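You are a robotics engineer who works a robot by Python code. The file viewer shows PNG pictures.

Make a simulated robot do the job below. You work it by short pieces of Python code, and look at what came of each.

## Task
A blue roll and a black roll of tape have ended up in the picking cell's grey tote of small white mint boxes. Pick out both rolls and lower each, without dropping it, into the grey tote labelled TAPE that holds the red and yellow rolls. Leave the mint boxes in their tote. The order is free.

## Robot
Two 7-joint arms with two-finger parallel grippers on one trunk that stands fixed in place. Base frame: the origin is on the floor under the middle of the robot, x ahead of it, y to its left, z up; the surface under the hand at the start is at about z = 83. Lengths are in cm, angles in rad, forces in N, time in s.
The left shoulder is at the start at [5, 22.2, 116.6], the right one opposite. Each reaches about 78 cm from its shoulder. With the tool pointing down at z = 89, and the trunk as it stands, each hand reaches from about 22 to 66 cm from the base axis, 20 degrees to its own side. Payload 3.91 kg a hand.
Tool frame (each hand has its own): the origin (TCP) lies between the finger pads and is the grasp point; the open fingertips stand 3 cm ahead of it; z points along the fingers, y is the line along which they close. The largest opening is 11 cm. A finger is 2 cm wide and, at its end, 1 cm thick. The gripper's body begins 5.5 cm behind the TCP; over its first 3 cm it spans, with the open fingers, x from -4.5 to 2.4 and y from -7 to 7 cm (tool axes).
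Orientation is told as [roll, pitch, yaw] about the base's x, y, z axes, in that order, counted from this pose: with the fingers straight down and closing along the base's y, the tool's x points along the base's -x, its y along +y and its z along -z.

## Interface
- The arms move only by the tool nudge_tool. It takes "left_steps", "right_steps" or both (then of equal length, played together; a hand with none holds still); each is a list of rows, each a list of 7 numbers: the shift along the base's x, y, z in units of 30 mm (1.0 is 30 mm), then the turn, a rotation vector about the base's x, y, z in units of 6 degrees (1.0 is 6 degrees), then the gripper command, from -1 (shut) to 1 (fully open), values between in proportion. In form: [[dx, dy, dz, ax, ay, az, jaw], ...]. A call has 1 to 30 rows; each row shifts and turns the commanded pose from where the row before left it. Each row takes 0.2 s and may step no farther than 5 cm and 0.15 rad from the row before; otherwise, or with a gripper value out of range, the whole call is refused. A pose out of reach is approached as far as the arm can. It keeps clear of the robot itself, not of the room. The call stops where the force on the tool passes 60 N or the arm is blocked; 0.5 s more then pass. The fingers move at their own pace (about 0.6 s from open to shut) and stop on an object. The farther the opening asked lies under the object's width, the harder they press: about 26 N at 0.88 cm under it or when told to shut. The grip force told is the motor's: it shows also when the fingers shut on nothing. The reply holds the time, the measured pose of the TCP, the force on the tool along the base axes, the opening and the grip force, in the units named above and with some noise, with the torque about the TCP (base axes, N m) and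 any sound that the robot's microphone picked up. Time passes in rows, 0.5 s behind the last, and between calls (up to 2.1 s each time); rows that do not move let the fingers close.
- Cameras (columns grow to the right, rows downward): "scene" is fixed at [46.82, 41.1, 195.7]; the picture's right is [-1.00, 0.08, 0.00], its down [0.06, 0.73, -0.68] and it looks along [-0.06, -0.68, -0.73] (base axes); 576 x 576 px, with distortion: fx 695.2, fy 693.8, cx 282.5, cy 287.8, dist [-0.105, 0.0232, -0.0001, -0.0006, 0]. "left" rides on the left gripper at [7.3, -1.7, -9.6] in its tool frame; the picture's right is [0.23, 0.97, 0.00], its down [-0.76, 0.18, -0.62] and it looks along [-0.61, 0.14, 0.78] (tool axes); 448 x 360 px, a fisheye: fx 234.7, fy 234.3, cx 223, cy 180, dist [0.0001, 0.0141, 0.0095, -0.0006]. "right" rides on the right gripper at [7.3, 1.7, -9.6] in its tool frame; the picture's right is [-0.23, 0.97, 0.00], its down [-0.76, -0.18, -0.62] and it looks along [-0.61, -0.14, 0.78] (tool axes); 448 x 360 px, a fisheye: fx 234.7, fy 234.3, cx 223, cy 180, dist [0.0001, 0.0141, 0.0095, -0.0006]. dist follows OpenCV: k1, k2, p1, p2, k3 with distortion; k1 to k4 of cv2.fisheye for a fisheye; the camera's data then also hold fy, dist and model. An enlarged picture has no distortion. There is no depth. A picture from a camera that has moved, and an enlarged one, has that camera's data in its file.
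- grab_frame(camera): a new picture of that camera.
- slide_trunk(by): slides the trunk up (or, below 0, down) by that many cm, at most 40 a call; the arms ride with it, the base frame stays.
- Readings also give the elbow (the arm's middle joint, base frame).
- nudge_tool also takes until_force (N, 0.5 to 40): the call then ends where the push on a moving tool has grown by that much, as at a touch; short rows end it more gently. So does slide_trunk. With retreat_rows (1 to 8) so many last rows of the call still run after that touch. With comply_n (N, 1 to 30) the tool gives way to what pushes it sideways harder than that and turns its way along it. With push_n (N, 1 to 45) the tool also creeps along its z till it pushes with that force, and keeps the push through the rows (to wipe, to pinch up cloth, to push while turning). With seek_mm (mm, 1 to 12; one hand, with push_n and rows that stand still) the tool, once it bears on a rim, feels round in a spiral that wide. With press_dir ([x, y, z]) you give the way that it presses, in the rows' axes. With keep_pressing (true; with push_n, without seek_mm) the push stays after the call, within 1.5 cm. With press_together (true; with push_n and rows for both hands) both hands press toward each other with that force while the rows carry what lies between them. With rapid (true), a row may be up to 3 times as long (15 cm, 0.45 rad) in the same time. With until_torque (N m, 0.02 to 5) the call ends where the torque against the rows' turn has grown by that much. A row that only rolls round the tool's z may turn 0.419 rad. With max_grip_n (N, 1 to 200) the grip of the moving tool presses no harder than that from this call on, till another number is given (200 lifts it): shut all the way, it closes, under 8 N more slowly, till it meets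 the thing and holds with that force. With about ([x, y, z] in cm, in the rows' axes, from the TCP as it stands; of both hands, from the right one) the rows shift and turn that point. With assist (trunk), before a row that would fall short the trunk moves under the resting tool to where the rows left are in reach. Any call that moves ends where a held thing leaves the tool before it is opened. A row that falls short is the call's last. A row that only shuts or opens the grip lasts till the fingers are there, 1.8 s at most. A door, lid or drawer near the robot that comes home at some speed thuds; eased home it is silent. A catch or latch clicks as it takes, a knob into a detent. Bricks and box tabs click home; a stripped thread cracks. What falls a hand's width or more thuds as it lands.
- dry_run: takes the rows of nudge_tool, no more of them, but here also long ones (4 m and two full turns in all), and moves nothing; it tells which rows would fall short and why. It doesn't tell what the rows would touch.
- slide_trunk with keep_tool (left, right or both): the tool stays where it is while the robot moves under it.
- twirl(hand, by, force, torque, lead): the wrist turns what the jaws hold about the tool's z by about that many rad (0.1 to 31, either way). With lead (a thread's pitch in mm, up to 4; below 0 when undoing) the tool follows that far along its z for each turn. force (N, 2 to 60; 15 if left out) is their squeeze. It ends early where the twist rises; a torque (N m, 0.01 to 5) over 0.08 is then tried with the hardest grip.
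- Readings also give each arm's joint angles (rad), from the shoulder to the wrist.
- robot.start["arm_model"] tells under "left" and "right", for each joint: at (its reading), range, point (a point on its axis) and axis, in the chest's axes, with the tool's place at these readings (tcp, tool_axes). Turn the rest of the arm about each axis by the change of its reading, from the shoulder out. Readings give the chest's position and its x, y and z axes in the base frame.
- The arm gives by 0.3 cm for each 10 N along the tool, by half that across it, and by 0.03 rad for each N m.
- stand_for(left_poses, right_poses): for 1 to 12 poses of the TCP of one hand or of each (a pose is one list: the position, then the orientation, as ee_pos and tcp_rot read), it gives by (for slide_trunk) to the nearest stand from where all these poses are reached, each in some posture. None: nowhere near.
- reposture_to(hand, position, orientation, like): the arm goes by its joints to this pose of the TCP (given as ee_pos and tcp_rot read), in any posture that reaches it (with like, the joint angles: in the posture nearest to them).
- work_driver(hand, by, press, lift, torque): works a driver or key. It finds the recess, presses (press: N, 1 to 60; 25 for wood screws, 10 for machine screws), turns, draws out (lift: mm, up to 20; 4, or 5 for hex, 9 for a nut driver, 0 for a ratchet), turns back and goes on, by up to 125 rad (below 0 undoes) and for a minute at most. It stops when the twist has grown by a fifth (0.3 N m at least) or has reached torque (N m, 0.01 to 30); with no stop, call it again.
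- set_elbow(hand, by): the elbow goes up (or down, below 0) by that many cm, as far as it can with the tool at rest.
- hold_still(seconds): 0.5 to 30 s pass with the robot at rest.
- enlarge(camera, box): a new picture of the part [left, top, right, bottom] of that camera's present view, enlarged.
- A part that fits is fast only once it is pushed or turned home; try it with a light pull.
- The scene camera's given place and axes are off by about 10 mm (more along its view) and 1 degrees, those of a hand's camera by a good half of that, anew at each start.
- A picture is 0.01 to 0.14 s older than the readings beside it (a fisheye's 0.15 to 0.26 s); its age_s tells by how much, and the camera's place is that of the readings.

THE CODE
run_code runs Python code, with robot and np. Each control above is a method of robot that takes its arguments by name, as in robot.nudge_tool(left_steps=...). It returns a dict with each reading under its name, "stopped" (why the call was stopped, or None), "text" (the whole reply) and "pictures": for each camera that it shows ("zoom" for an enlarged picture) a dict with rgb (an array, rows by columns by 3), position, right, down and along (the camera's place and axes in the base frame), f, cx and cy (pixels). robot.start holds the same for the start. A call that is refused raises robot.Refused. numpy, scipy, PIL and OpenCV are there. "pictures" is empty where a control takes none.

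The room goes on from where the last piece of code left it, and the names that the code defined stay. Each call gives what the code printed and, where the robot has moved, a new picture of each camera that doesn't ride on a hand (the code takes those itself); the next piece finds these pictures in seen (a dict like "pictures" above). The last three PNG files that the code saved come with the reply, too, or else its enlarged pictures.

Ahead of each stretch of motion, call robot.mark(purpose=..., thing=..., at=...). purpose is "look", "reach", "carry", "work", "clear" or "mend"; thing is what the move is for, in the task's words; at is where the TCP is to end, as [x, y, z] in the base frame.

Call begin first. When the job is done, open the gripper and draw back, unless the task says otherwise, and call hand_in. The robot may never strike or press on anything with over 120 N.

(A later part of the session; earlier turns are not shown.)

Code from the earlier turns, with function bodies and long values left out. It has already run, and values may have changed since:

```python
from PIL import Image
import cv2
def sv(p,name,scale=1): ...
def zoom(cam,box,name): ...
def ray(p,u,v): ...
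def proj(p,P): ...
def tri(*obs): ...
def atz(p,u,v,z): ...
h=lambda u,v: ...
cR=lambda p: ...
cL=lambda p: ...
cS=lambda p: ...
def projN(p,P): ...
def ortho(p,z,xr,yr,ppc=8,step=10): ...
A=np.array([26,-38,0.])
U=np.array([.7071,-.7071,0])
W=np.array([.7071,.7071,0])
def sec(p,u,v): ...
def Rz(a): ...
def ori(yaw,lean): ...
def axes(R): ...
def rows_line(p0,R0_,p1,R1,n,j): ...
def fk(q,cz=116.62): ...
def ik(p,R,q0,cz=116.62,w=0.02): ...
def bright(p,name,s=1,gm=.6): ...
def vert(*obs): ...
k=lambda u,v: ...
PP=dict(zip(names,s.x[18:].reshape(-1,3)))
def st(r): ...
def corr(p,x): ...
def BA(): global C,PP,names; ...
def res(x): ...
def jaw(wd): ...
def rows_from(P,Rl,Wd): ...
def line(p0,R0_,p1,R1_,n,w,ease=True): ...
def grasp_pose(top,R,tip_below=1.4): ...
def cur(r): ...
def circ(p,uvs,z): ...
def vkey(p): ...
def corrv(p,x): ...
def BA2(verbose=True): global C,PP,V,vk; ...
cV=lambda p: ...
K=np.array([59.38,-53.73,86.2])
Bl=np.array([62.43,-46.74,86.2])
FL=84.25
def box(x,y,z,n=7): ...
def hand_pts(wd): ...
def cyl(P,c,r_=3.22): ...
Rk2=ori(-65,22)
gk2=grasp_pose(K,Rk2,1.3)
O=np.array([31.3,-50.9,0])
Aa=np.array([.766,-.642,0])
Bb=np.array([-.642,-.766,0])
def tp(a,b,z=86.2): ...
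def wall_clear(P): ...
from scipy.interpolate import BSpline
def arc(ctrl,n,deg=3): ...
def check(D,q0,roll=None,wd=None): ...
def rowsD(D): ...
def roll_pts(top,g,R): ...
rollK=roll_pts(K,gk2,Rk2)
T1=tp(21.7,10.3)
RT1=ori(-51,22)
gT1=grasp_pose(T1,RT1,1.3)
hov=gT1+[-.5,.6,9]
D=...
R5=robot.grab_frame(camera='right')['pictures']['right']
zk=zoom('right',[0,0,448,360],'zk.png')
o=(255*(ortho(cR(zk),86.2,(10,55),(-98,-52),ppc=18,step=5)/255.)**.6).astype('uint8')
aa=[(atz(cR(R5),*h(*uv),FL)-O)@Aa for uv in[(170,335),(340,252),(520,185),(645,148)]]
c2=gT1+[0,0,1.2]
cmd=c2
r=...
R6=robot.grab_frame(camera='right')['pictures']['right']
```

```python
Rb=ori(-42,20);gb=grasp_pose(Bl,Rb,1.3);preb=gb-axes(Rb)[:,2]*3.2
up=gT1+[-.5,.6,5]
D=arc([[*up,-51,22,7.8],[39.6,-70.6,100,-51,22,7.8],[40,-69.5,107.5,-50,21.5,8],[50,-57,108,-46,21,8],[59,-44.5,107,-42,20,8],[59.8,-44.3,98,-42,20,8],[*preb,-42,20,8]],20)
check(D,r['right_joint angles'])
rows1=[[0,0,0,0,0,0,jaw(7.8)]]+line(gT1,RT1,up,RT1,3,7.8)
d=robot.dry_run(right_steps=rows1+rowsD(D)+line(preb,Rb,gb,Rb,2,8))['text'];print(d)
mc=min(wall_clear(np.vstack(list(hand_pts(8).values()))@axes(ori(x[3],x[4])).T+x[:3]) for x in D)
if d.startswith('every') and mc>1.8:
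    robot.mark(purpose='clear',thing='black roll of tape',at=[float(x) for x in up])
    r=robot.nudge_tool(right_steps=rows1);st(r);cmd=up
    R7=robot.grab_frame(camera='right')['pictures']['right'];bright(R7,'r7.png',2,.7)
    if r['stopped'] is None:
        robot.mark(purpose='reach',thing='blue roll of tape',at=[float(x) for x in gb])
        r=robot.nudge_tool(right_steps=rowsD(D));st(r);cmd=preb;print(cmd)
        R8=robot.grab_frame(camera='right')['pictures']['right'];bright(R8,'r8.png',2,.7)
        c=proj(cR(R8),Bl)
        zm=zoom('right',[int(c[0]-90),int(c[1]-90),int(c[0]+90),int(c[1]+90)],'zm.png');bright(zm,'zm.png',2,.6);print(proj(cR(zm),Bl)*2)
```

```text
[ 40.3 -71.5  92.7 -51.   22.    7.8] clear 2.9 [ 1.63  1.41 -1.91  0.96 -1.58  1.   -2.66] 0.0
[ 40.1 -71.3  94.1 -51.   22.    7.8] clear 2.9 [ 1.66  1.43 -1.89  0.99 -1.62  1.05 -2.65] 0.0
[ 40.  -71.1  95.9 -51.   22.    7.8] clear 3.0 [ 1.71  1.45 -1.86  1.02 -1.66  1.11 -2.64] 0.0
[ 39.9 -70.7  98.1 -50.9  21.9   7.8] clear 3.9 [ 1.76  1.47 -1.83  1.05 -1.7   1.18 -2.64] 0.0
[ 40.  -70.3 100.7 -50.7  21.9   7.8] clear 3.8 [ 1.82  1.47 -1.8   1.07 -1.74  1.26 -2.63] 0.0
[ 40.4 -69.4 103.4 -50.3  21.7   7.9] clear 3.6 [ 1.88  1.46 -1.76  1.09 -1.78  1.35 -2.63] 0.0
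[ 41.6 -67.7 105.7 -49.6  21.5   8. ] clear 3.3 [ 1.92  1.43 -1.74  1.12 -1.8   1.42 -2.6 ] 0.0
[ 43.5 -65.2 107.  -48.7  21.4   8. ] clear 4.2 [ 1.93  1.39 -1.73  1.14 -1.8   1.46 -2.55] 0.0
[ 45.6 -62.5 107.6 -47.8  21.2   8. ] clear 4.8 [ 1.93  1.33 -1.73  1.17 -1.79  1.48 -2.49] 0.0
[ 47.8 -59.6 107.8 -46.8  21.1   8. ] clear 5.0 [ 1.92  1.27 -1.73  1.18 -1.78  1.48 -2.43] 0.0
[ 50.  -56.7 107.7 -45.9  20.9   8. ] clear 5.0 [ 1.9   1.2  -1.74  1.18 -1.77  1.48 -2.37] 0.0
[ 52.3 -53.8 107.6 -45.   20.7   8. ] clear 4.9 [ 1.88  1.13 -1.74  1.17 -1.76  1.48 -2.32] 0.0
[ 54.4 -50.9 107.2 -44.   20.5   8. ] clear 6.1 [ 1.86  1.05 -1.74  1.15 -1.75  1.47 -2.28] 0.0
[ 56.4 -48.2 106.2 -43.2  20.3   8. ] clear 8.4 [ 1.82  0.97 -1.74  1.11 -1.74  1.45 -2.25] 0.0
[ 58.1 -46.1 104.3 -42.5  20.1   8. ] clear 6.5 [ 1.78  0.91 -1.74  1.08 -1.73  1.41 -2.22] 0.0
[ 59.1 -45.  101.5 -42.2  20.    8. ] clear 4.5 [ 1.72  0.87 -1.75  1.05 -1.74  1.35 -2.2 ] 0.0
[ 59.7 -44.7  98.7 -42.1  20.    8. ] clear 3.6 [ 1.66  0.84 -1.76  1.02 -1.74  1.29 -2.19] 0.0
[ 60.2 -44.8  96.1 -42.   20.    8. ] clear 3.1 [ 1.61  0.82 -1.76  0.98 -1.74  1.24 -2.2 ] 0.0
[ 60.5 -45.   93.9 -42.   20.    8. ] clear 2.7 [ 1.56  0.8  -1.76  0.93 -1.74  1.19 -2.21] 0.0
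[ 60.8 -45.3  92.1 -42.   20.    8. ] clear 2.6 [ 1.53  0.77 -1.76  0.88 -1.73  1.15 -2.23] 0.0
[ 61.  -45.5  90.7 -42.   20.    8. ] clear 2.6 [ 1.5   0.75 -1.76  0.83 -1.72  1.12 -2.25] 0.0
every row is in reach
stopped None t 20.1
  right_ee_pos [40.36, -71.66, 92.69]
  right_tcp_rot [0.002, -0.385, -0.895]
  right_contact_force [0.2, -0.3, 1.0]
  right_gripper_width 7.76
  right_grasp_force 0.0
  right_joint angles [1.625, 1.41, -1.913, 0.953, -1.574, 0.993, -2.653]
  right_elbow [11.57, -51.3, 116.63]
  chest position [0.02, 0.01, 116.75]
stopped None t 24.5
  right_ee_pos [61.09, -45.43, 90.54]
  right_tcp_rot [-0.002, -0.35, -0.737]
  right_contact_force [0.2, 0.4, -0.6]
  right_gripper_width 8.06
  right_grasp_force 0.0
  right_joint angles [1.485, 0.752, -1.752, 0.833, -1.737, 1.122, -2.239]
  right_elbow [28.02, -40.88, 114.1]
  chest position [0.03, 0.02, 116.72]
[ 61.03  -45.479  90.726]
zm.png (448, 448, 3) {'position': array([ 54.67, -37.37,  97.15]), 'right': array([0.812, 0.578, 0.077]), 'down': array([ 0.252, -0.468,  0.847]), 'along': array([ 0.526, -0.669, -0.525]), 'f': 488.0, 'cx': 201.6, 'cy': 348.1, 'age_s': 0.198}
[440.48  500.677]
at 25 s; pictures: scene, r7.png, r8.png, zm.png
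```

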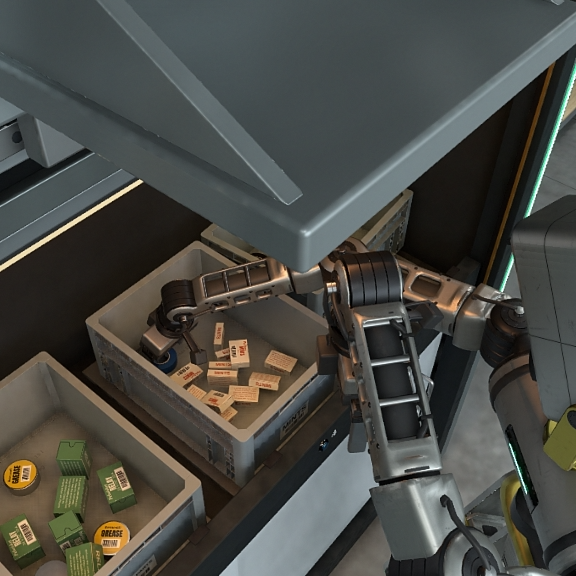

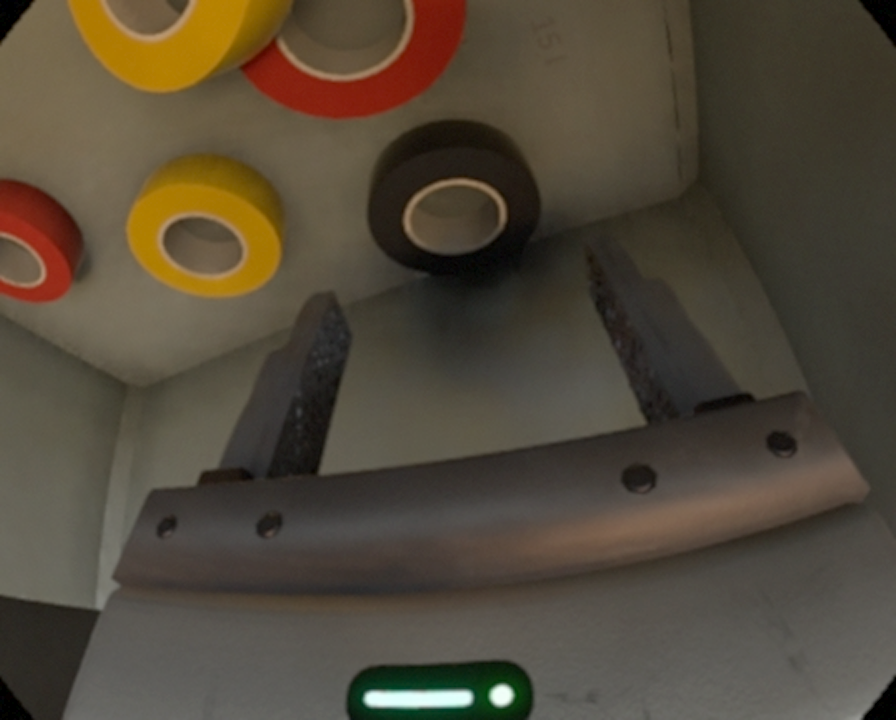

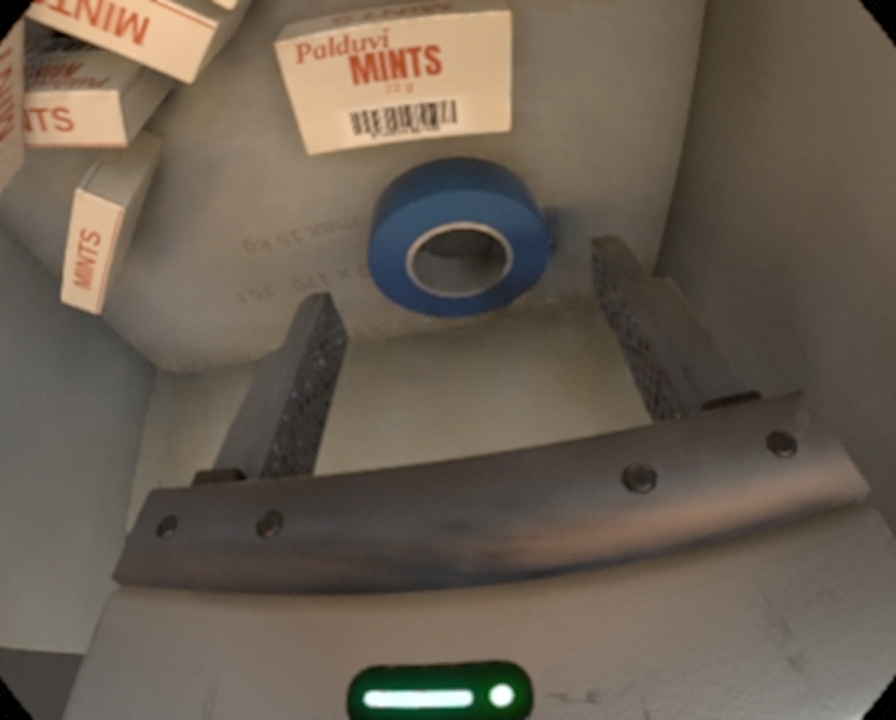

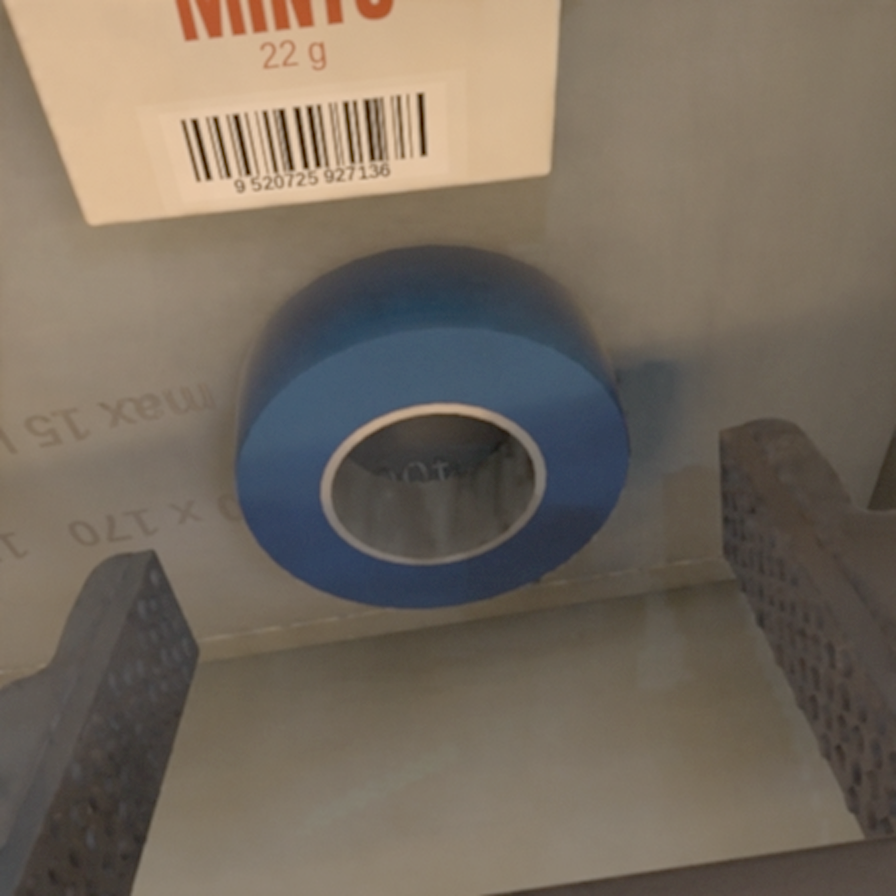

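```python
cb,e=circ(cR(zm),[h(*uv) for uv in [(326,492),(540,475),(438,408),(428,563),(362,430),(510,425)]],86.2);print(cb,e)
Bl2=np.array([cb[0],cb[1],86.2]);assert np.linalg.norm(Bl2-Bl)<.7
gb=grasp_pose(Bl2,Rb,1.3)
robot.mark(purpose='reach',thing='blue roll of tape',at=[float(x) for x in gb])
r=robot.nudge_tool(right_steps=line(cmd,Rb,gb,Rb,5,8,False),until_force=5);st(r);print(gb)
if r['stopped'] is None:
    cmd=gb
    r=robot.nudge_tool(right_steps=[[0,0,0,0,0,0,-1]]);st(r)
R9=robot.grab_frame(camera='right')['pictures']['right'];bright(R9,'r9.png',2,.7)
rollB=roll_pts(Bl2,gb,Rb)
T2=tp(8.7,20.4);RT2=ori(-128,20);gT2=grasp_pose(T2,RT2,1.3);print(T2,gT2)
for nm,c in dict(yel1=[30.1,-66.9,88.6],yel2=[32.55,-76.95,86.2],red2=[23.3,-79.85,86.2]).items():
    print(nm,cyl(np.vstack([rollB,hand_pts(7.6)['f']])@axes(RT2).T+gT2,np.array(c)))
hov2=gT2+[0,0,19.]
D=arc([[*gb,-42,20,0],[60.8,-46.3,96,-43,20,0],[58,-48,107.5,-52,20,0],[44,-59,109,-86,20,0],[29,-68.6,108.5,-120,20,0],[*(hov2+[0,0,1.5]),-128,20,0],[*(hov2-[0,0,2]),-128,20,0]],22)
check(D,r['right_joint angles'],rollB,6.3)
check(np.array([[*(gT2+[0,0,z]),-128,20,7.6] for z in(12,8,4,0)]),[1.8,1.7,-1.8,1.2,-2,1.6,-1.4],rollB)
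print(np.abs(np.array(rowsD(D))).max(0))
print(robot.dry_run(right_steps=rowsD(D)+line(D[-1,:3],RT2,gT2-[0,0,1],RT2,7,0))['text'])
```

```text
[ 62.193 -46.645   1.74 ] 0.03
stopped None t 26.3
  right_ee_pos [61.53, -46.03, 87.68]
  right_tcp_rot [-0.001, -0.35, -0.737]
  right_contact_force [0.0, 0.0, 0.9]
  right_gripper_width 8.06
  right_grasp_force 0.1
  right_joint angles [1.417, 0.693, -1.738, 0.698, -1.71, 1.061, -2.304]
  right_elbow [28.81, -39.92, 112.57]
  chest position [0.02, 0.02, 116.72]
[ 61.607 -46.117  87.719]
stopped None t 27.2
  right_ee_pos [61.53, -46.04, 87.66]
  right_tcp_rot [-0.001, -0.35, -0.737]
  right_contact_force [0.2, -0.2, 0.0]
  right_gripper_width 6.4
  right_grasp_force 25.5
  right_joint angles [1.417, 0.691, -1.738, 0.696, -1.71, 1.061, -2.306]
  right_elbow [29.15, -39.69, 112.52]
  chest position [0.02, 0.02, 116.72]
[ 24.867 -72.112  86.2  ] [ 25.353 -71.49   87.719]
yel1 0.9436064942743791
yel2 0.8077251143963144
red2 1.4253797941618092
[ 61.6 -46.1  87.7 -42.   20.    0. ] clear 2.6 [ 1.42  0.69 -1.74  0.69 -1.71  1.06 -2.31] 0.0
[ 61.5 -46.2  89.2 -42.2  20.    0. ] clear 2.8 [ 1.45  0.72 -1.74  0.74 -1.71  1.09 -2.29] 0.0
[ 61.2 -46.2  91.1 -42.6  20.    0. ] clear 3.0 [ 1.49  0.75 -1.74  0.79 -1.72  1.13 -2.27] 0.0
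[ 60.9 -46.4  93.4 -43.4  20.    0. ] clear 3.4 [ 1.54  0.78 -1.74  0.84 -1.73  1.18 -2.25] 0.0
[ 60.4 -46.7  96.  -44.6  20.    0. ] clear 3.9 [ 1.59  0.81 -1.74  0.89 -1.74  1.24 -2.22] 0.0
[ 59.6 -47.1  98.9 -46.6  20.    0. ] clear 4.2 [ 1.65  0.84 -1.74  0.94 -1.75  1.31 -2.19] 0.0
[ 58.5 -47.9 101.7 -49.7  20.    0. ] clear 4.4 [ 1.71  0.87 -1.74  0.98 -1.75  1.38 -2.15] 0.0
[ 56.9 -49.  104.2 -54.   20.    0. ] clear 4.9 [ 1.77  0.92 -1.74  1.03 -1.77  1.45 -2.09] 0.0
[ 54.8 -50.6 106.1 -59.3  20.    0. ] clear 6.0 [ 1.82  0.98 -1.74  1.08 -1.78  1.52 -2.02] 0.0
[ 52.5 -52.4 107.4 -65.3  20.    0. ] clear 5.4 [ 1.86  1.04 -1.74  1.13 -1.8   1.58 -1.94] 0.0
[ 49.9 -54.3 108.1 -71.6  20.    0. ] clear 5.0 [ 1.89  1.11 -1.74  1.18 -1.82  1.64 -1.87] 0.0
[ 47.2 -56.3 108.5 -78.   20.    0. ] clear 5.4 [ 1.92  1.18 -1.74  1.22 -1.84  1.69 -1.8 ] 0.0
[ 44.5 -58.3 108.6 -84.3  20.    0. ] clear 5.6 [ 1.94  1.25 -1.74  1.25 -1.87  1.73 -1.74] 0.0
[ 41.9 -60.2 108.7 -90.6  20.    0. ] clear 5.6 [ 1.96  1.31 -1.74  1.27 -1.89  1.77 -1.68] 0.0
[ 39.2 -62.  108.7 -96.8  20.    0. ] clear 5.7 [ 1.98  1.37 -1.74  1.28 -1.92  1.81 -1.63] 0.0
[  36.6  -63.7  108.7 -102.7   20.     0. ] clear 6.8 [ 2.    1.43 -1.73  1.29 -1.95  1.85 -1.59] 0.0
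[  34.2  -65.3  108.6 -108.3   20.     0. ] clear 8.7 [ 2.01  1.47 -1.72  1.28 -1.98  1.88 -1.56] 0.0
[  31.8  -66.9  108.6 -113.5   20.     0. ] clear 8.9 [ 2.03  1.52 -1.72  1.27 -2.01  1.91 -1.54] 0.0
[  29.7  -68.3  108.5 -118.2   20.     0. ] clear 8.2 [ 2.04  1.55 -1.71  1.24 -2.04  1.92 -1.53] 0.0
[  27.9  -69.6  108.3 -122.4   20.     0. ] clear 7.6 [ 2.05  1.58 -1.7   1.21 -2.07  1.94 -1.52] 0.0
[  26.3  -70.7  107.6 -125.8   20.     0. ] clear 6.8 [ 2.04  1.6  -1.7   1.19 -2.09  1.93 -1.51] 0.0
[  25.5  -71.4  106.2 -127.7   20.     0. ] clear 5.7 [ 2.03  1.62 -1.72  1.18 -2.08  1.89 -1.48] 0.0
[  25.4  -71.5  104.7 -128.    20.     0. ] clear 4.9 [ 2.01  1.64 -1.75  1.19 -2.05  1.85 -1.46] 0.0
[  25.4  -71.5   99.7 -128.    20.     7.6] clear 3.3 [ 1.83  1.66 -1.76  1.21 -1.96  1.7  -1.39] 0.0
[  25.4  -71.5   95.7 -128.    20.     7.6] clear 2.4 [ 1.77  1.66 -1.85  1.21 -1.9   1.56 -1.34] 0.0
[  25.4  -71.5   91.7 -128.    20.     7.6] clear 2.3 [ 1.71  1.63 -1.95  1.18 -1.83  1.42 -1.31] 0.0
[  25.4  -71.5   87.7 -128.    20.     7.6] clear 2.3 [ 1.62  1.58 -2.04  1.13 -1.74  1.28 -1.28] 0.0
[0.897 0.66  0.947 0.    0.    1.062 1.   ]
every row is in reach
at 27 s; pictures: scene, r9.png
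```

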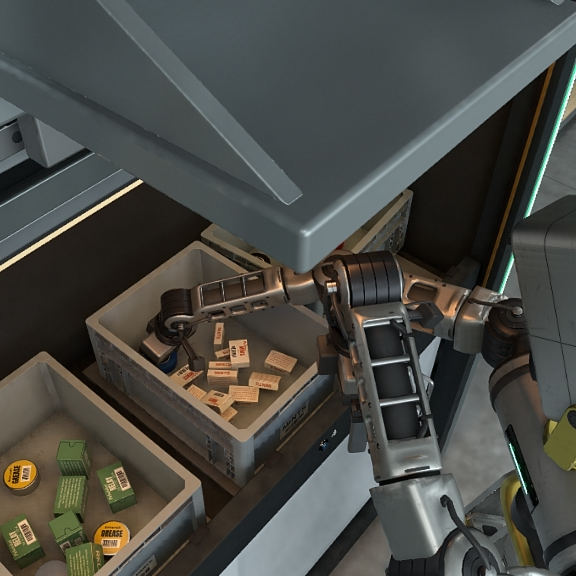

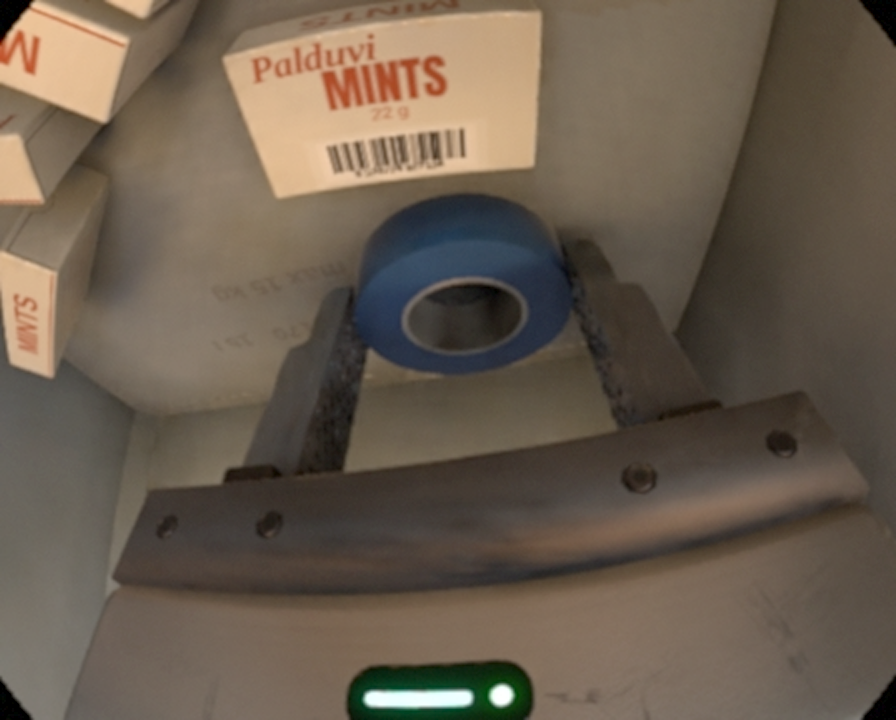

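```python
T2=tp(8.4,20.6);RT2=ori(-128,20);gT2=grasp_pose(T2,RT2,1.3)
hov2=gT2+[0,0,9.]
D=arc([[*gb,-42,20,0],[60.8,-46.3,96,-43,20,0],[58,-48,107,-52,20,0],[44,-59,108.5,-86,20,0],[29.5,-68.2,107.5,-119,20,0],[*(gT2+[0.3,-.2,15]),-128,20,0],[*hov2,-128,20,0]],24)
mc=min(wall_clear(np.vstack(list(hand_pts(6.4).values())+[rollB])@axes(ori(x[3],x[4])).T+x[:3]) for x in D);print(mc,np.abs(np.array(rowsD(D))).max(0))
d=robot.dry_run(right_steps=rowsD(D)+line(hov2,RT2,gT2-[0,0,1],RT2,4,0))['text'];print(d)
if d.startswith('every') and mc>2:
    robot.mark(purpose='carry',thing='blue roll of tape',at=[float(x) for x in gT2])
    r=robot.nudge_tool(right_steps=rowsD(D));st(r);cmd=hov2;print(cmd)
    R10=robot.grab_frame(camera='right')['pictures']['right'];bright(R10,'r10.png',2,.6)
    zk=zoom('right',[0,0,448,360],'zk.png');bright(zk,'zk.png',2,.6)
    o=(255*(ortho(cR(zk),86.2,(10,50),(-92,-52),ppc=20,step=5)/255.)**.6).astype('uint8')
    cv2.circle(o,(int((-52-T2[1])*20),int((50-T2[0])*20)),65,(255,0,255),1)
    for P in hand_pts(7.6)['f']@axes(RT2).T+gT2:
        if P[2]<88.5: cv2.circle(o,(int((-52-P[1])*20),int((50-P[0])*20)),1,(0,255,0),1)
    Image.fromarray(o).save('o7.png')
```

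```text
2.5034652287477432 [0.874 0.634 0.895 0.    0.    1.028 1.   ]
every row is in reach
stopped None t 32.5
  right_ee_pos [24.83, -71.42, 96.7]
  right_tcp_rot [0.001, -0.348, -2.231]
  right_contact_force [-0.1, 0.1, 0.2]
  right_gripper_width 6.4
  right_grasp_force 26.1
  right_joint angles [1.864, 1.684, -1.888, 1.227, -1.932, 1.607, -1.361]
  right_elbow [3.91, -51.79, 115.49]
  chest position [-0.08, -0.07, 116.53]
[ 24.995 -71.45   96.719]
zk.png (448, 448, 3) {'position': array([ 32.44, -64.48, 103.17]), 'right': array([ 0.637, -0.767,  0.078]), 'down': array([-0.45 , -0.289,  0.845]), 'along': array([-0.625, -0.574, -0.529]), 'f': 104.5, 'cx': 223.8, 'cy': 223.8, 'age_s': 0.2}
at 32 s; pictures: scene, r10.png, zk.png, o7.png
```

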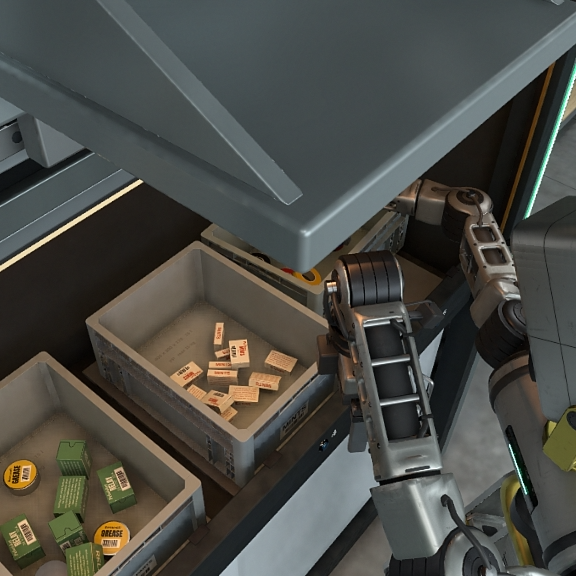

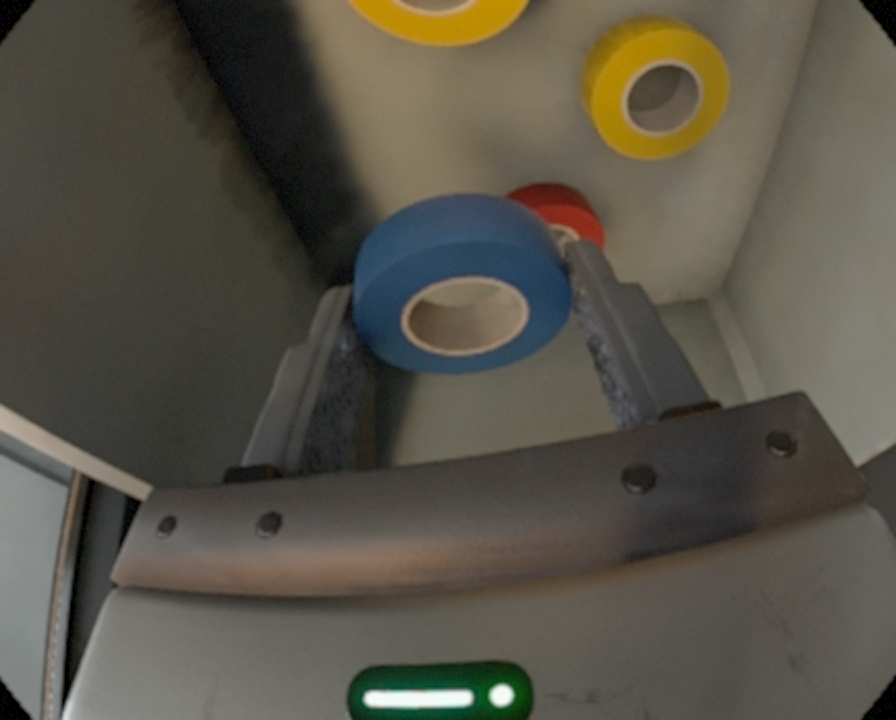

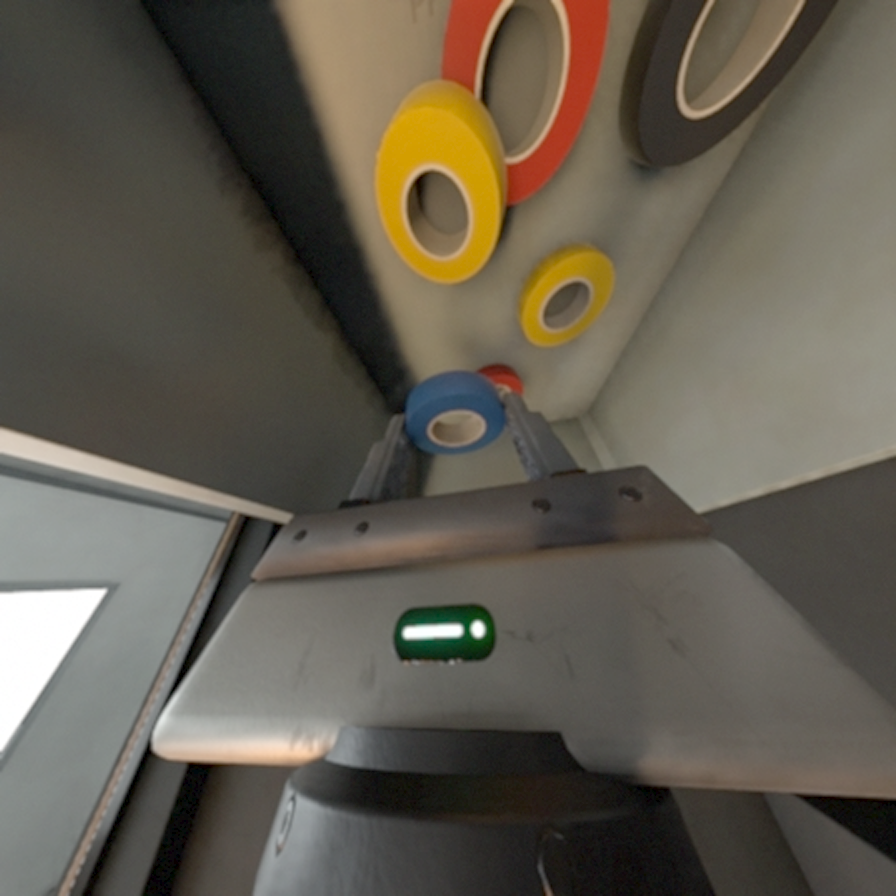

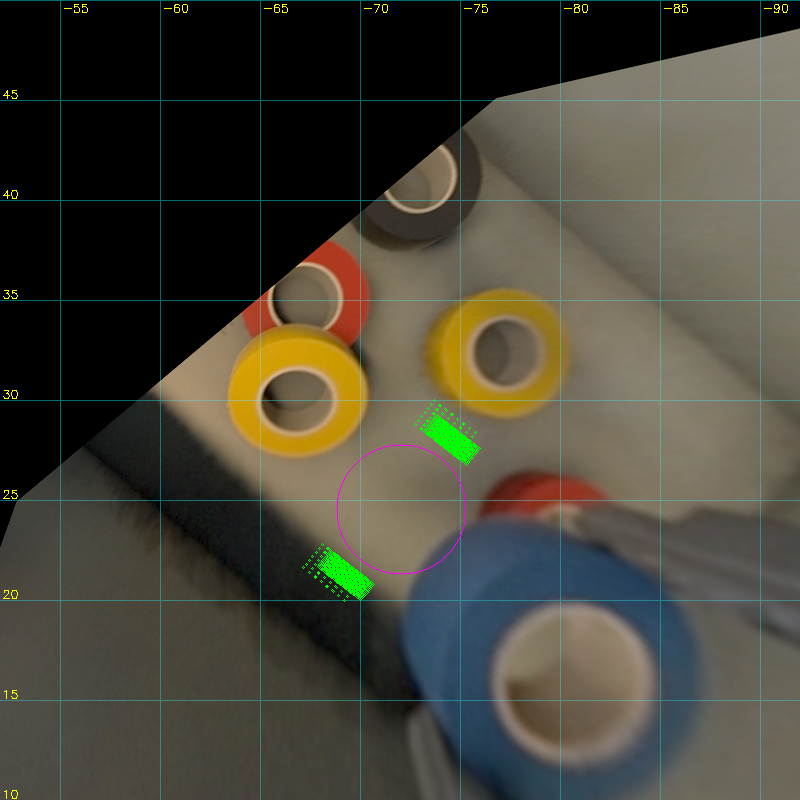

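```python
aa=[(atz(cR(R10),*h(*uv),FL)-O)@Aa for uv in[(175,5),(250,150),(315,275)]];print('near wall a',aa)
ar=[(atz(cR(R10),*h(*uv),99.5)-O)@Aa for uv in[(3,405),(150,487)]];print('near rim a',ar)
assert max(aa)<1.2
c2=gT2+[0,0,1.3]
r=robot.nudge_tool(right_steps=line(cmd,RT2,c2,RT2,5,0));cmd=c2;st(r)
if r['stopped'] is None and np.linalg.norm(r['right_contact_force'])<3:
    r=robot.nudge_tool(right_steps=line(cmd,RT2,gT2-[0,0,.9],RT2,10,0,False),until_force=3);st(r)
R11=robot.grab_frame(camera='right')['pictures']['right'];bright(R11,'r11.png',2,.7)
```

```text
near wall a [np.float64(-0.3856799999999984), np.float64(-0.4500599999999982), np.float64(-0.7814999999999978)]
near rim a [np.float64(-1.3254199999999978), np.float64(-1.4880999999999966)]
stopped None t 33.9
  right_ee_pos [24.87, -71.47, 88.9]
  right_tcp_rot [0.003, -0.348, -2.231]
  right_contact_force [-1.2, 0.1, -1.1]
  right_gripper_width 6.4
  right_grasp_force 25.6
  right_joint angles [1.702, 1.621, -2.051, 1.168, -1.787, 1.33, -1.285]
  right_elbow [5.53, -51.94, 115.63]
  chest position [-0.08, -0.07, 116.53]
stopped stopped in row 8 (right hand): the force on the tool changed by as much as was asked; the commanded pose now lies on the row's line, as far along as the tool got t 36.0
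  right_ee_pos [24.93, -71.4, 87.83]
  right_tcp_rot [0.003, -0.348, -2.23]
  right_contact_force [-0.3, -0.2, -0.4]
  right_gripper_width 6.4
  right_grasp_force 26.3
  right_joint angles [1.667, 1.599, -2.075, 1.147, -1.756, 1.281, -1.278]
  right_elbow [6.42, -52.35, 115.9]
  chest position [-0.08, -0.06, 116.52]
at 36 s; pictures: scene, r11.png
```

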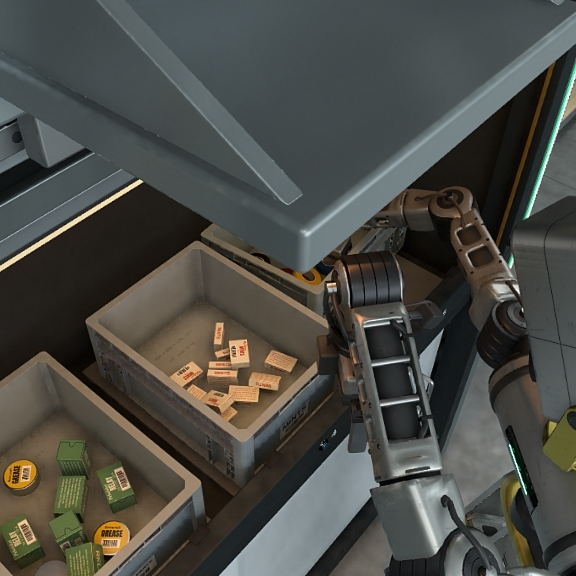

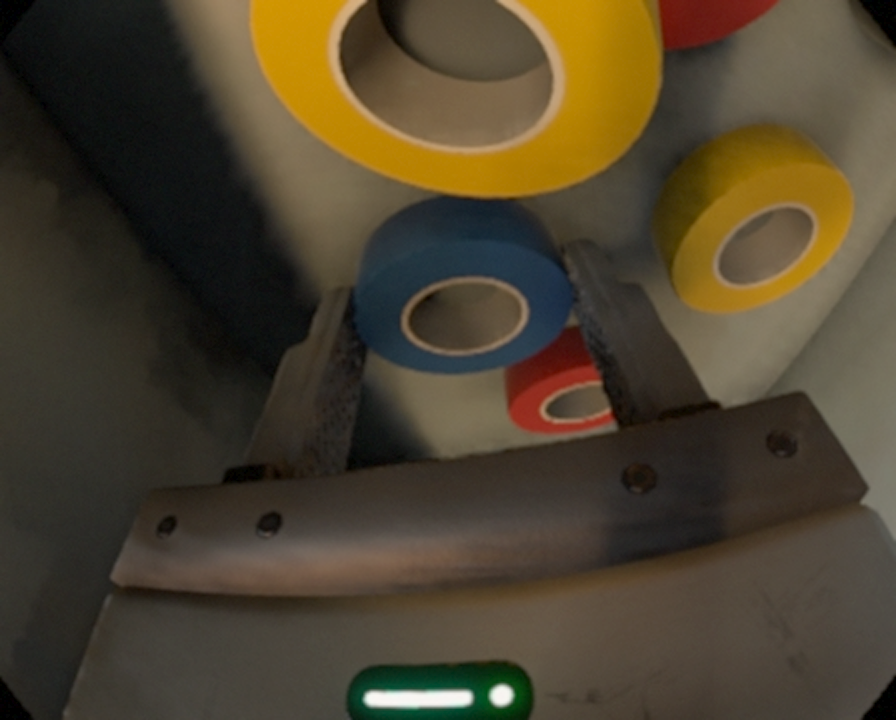

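```python
s0=gT2+[0,0,.05];end=np.array([32.5,-66.5,112.])
D=arc([[*s0,-128,20,7.6],[*(s0+[.3,.2,8]),-128,20,7.6],[*(s0+[3,1.5,17]),-126,14,7.6],[*end,-118,3,7.6]],11)
D[:,5]=np.where(D[:,2]>103,11,7.6)
mc=min(wall_clear(np.vstack(list(hand_pts(x[5]).values()))@axes(ori(x[3],x[4])).T+x[:3]) for x in D);print(mc)
rows=[[0,0,0,0,0,0,jaw(7.6)]]+rowsD(D);d=robot.dry_run(right_steps=rows)['text'];print(d)
if d.startswith('every') and mc>1.7:
    robot.mark(purpose='clear',thing='blue roll of tape',at=[float(x) for x in end])
    r=robot.nudge_tool(right_steps=rows);print(r['text'])
    zk=zoom('right',[0,0,448,360],'zk.png');bright(zk,'zk.png',2,.7)
    zz=zoom('scene',[70,200,370,500],'zz.png')
    zl5=zoom('left',[0,0,180,180],'zl5.png');bright(zl5,'zl5.png',2,.7)
```

```text
1.9702739511163252
every row is in reach
time: 39.1
left_ee_pos: [33.6, -6.15, 127.43]
left_tcp_rot: [0.001, 0.0, 0.0]
left_contact_force: [-0.9, 0.2, 0.4]
left_ft_torque: [-0.02, 0.01, 0.0]
left_gripper_width: 11.0
left_grasp_force: 0.0
left_joint angles: [2.169, -0.033, -1.26, 1.223, 2.087, -1.995, 1.468]
left_elbow: [29.28, 19.45, 133.78]
right_ee_pos: [32.73, -66.43, 112.02]
right_tcp_rot: [0.002, -0.053, -2.058]
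right_contact_force: [0.3, -0.2, -0.1]
right_ft_torque: [0.0, -0.01, 0.01]
right_gripper_width: 10.99
right_grasp_force: 0.0
right_joint angles: [1.972, 1.426, -1.478, 0.984, -1.868, 2.004, -1.599]
right_elbow: [10.59, -51.58, 119.28]
right joints allow a turn about the tool's z of: [4.538, -1.396]
trunk travel left (down, up): [-40.8, 7.5]
chest position: [-0.08, -0.08, 116.53]
chest axes: [[1.0, 0.0, 0.0], [0.0, 1.0, 0.0001], [0.0, -0.0001, 1.0]]
zk.png (448, 448, 3) {'position': array([ 37.76, -60.24, 121.16]), 'right': array([ 0.755, -0.656,  0.015]), 'down': array([-0.499, -0.558,  0.663]), 'along': array([-0.426, -0.508, -0.749]), 'f': 104.5, 'cx': 223.8, 'cy': 223.8, 'age_s': 0.198}
zz.png (576, 576, 3) {'position': array([ 46.82,  41.1 , 195.7 ]), 'right': array([-0.997,  0.083,  0.   ]), 'down': array([ 0.06 ,  0.726, -0.685]), 'along': array([-0.057, -0.683, -0.729]), 'f': 1309.7, 'cx': 408.5, 'cy': 167.5, 'age_s': 0.052}
zl5.png (448, 448, 3) {'position': array([ 26.22,  -7.81, 137.13]), 'right': array([-0.227,  0.974, -0.002]), 'down': array([0.762, 0.179, 0.623]), 'along': array([ 0.607,  0.14 , -0.783]), 'f': 208.9, 'cx': 447.8, 'cy': 447.8, 'age_s': 0.209}
at 39 s; pictures: scene, zk.png, zz.png, zl5.png
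```

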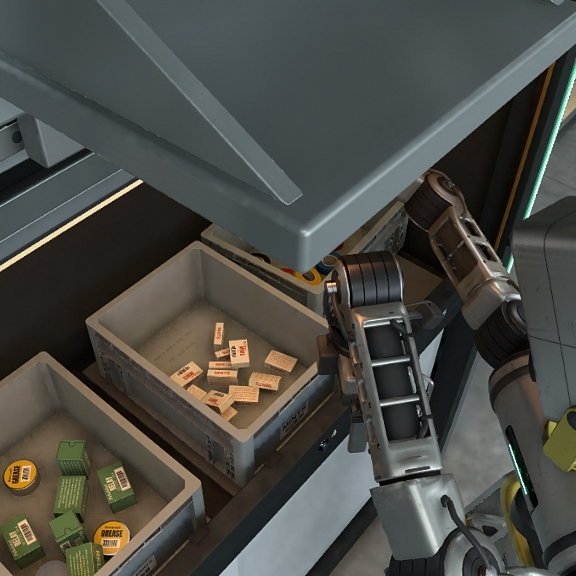

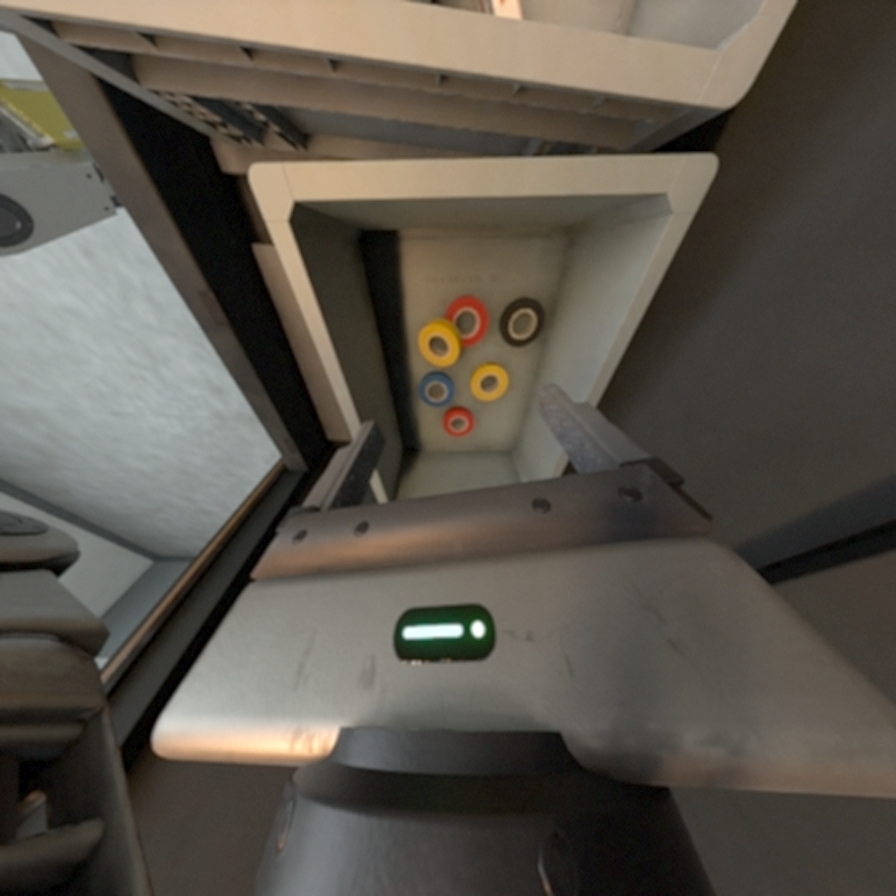

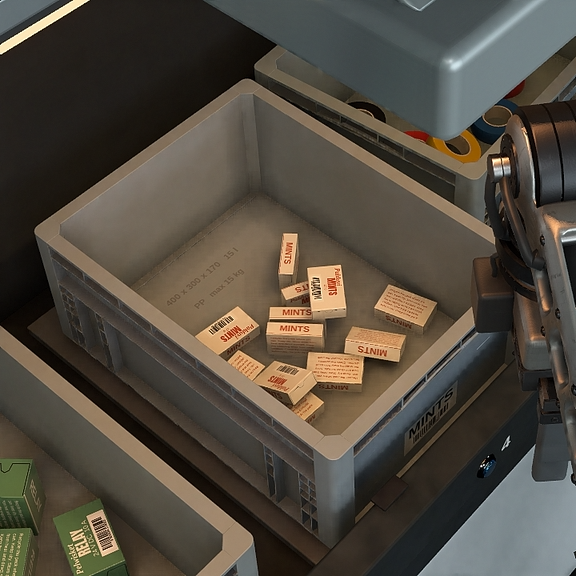

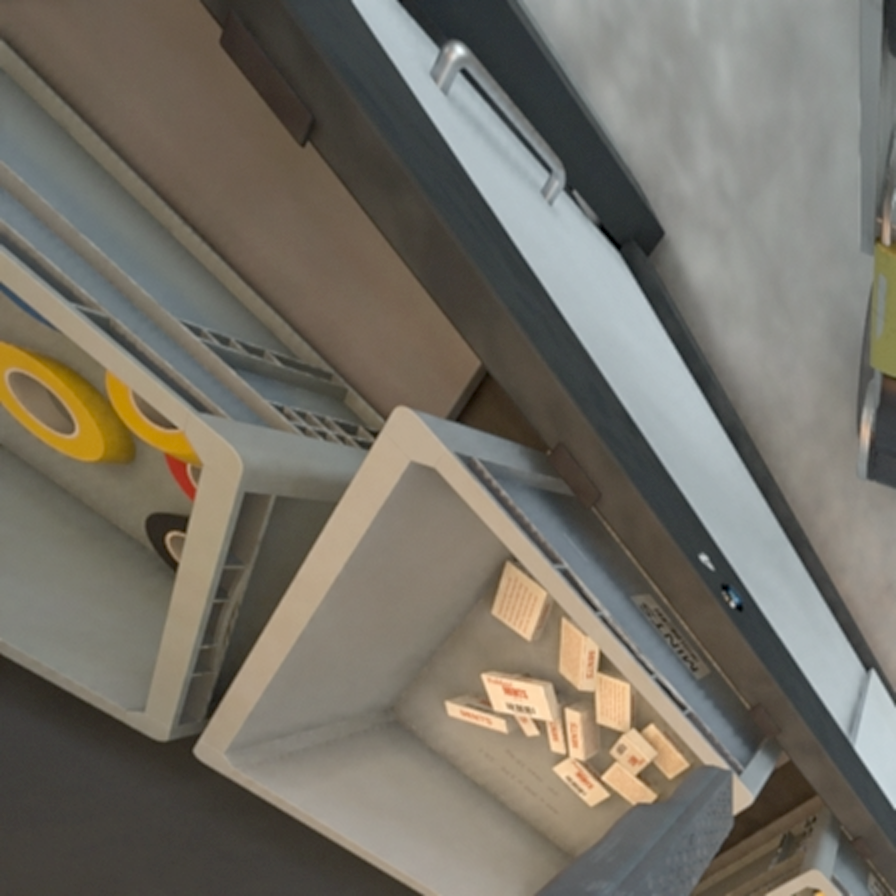

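Request:
hand_in()

```text
Handed in.
```

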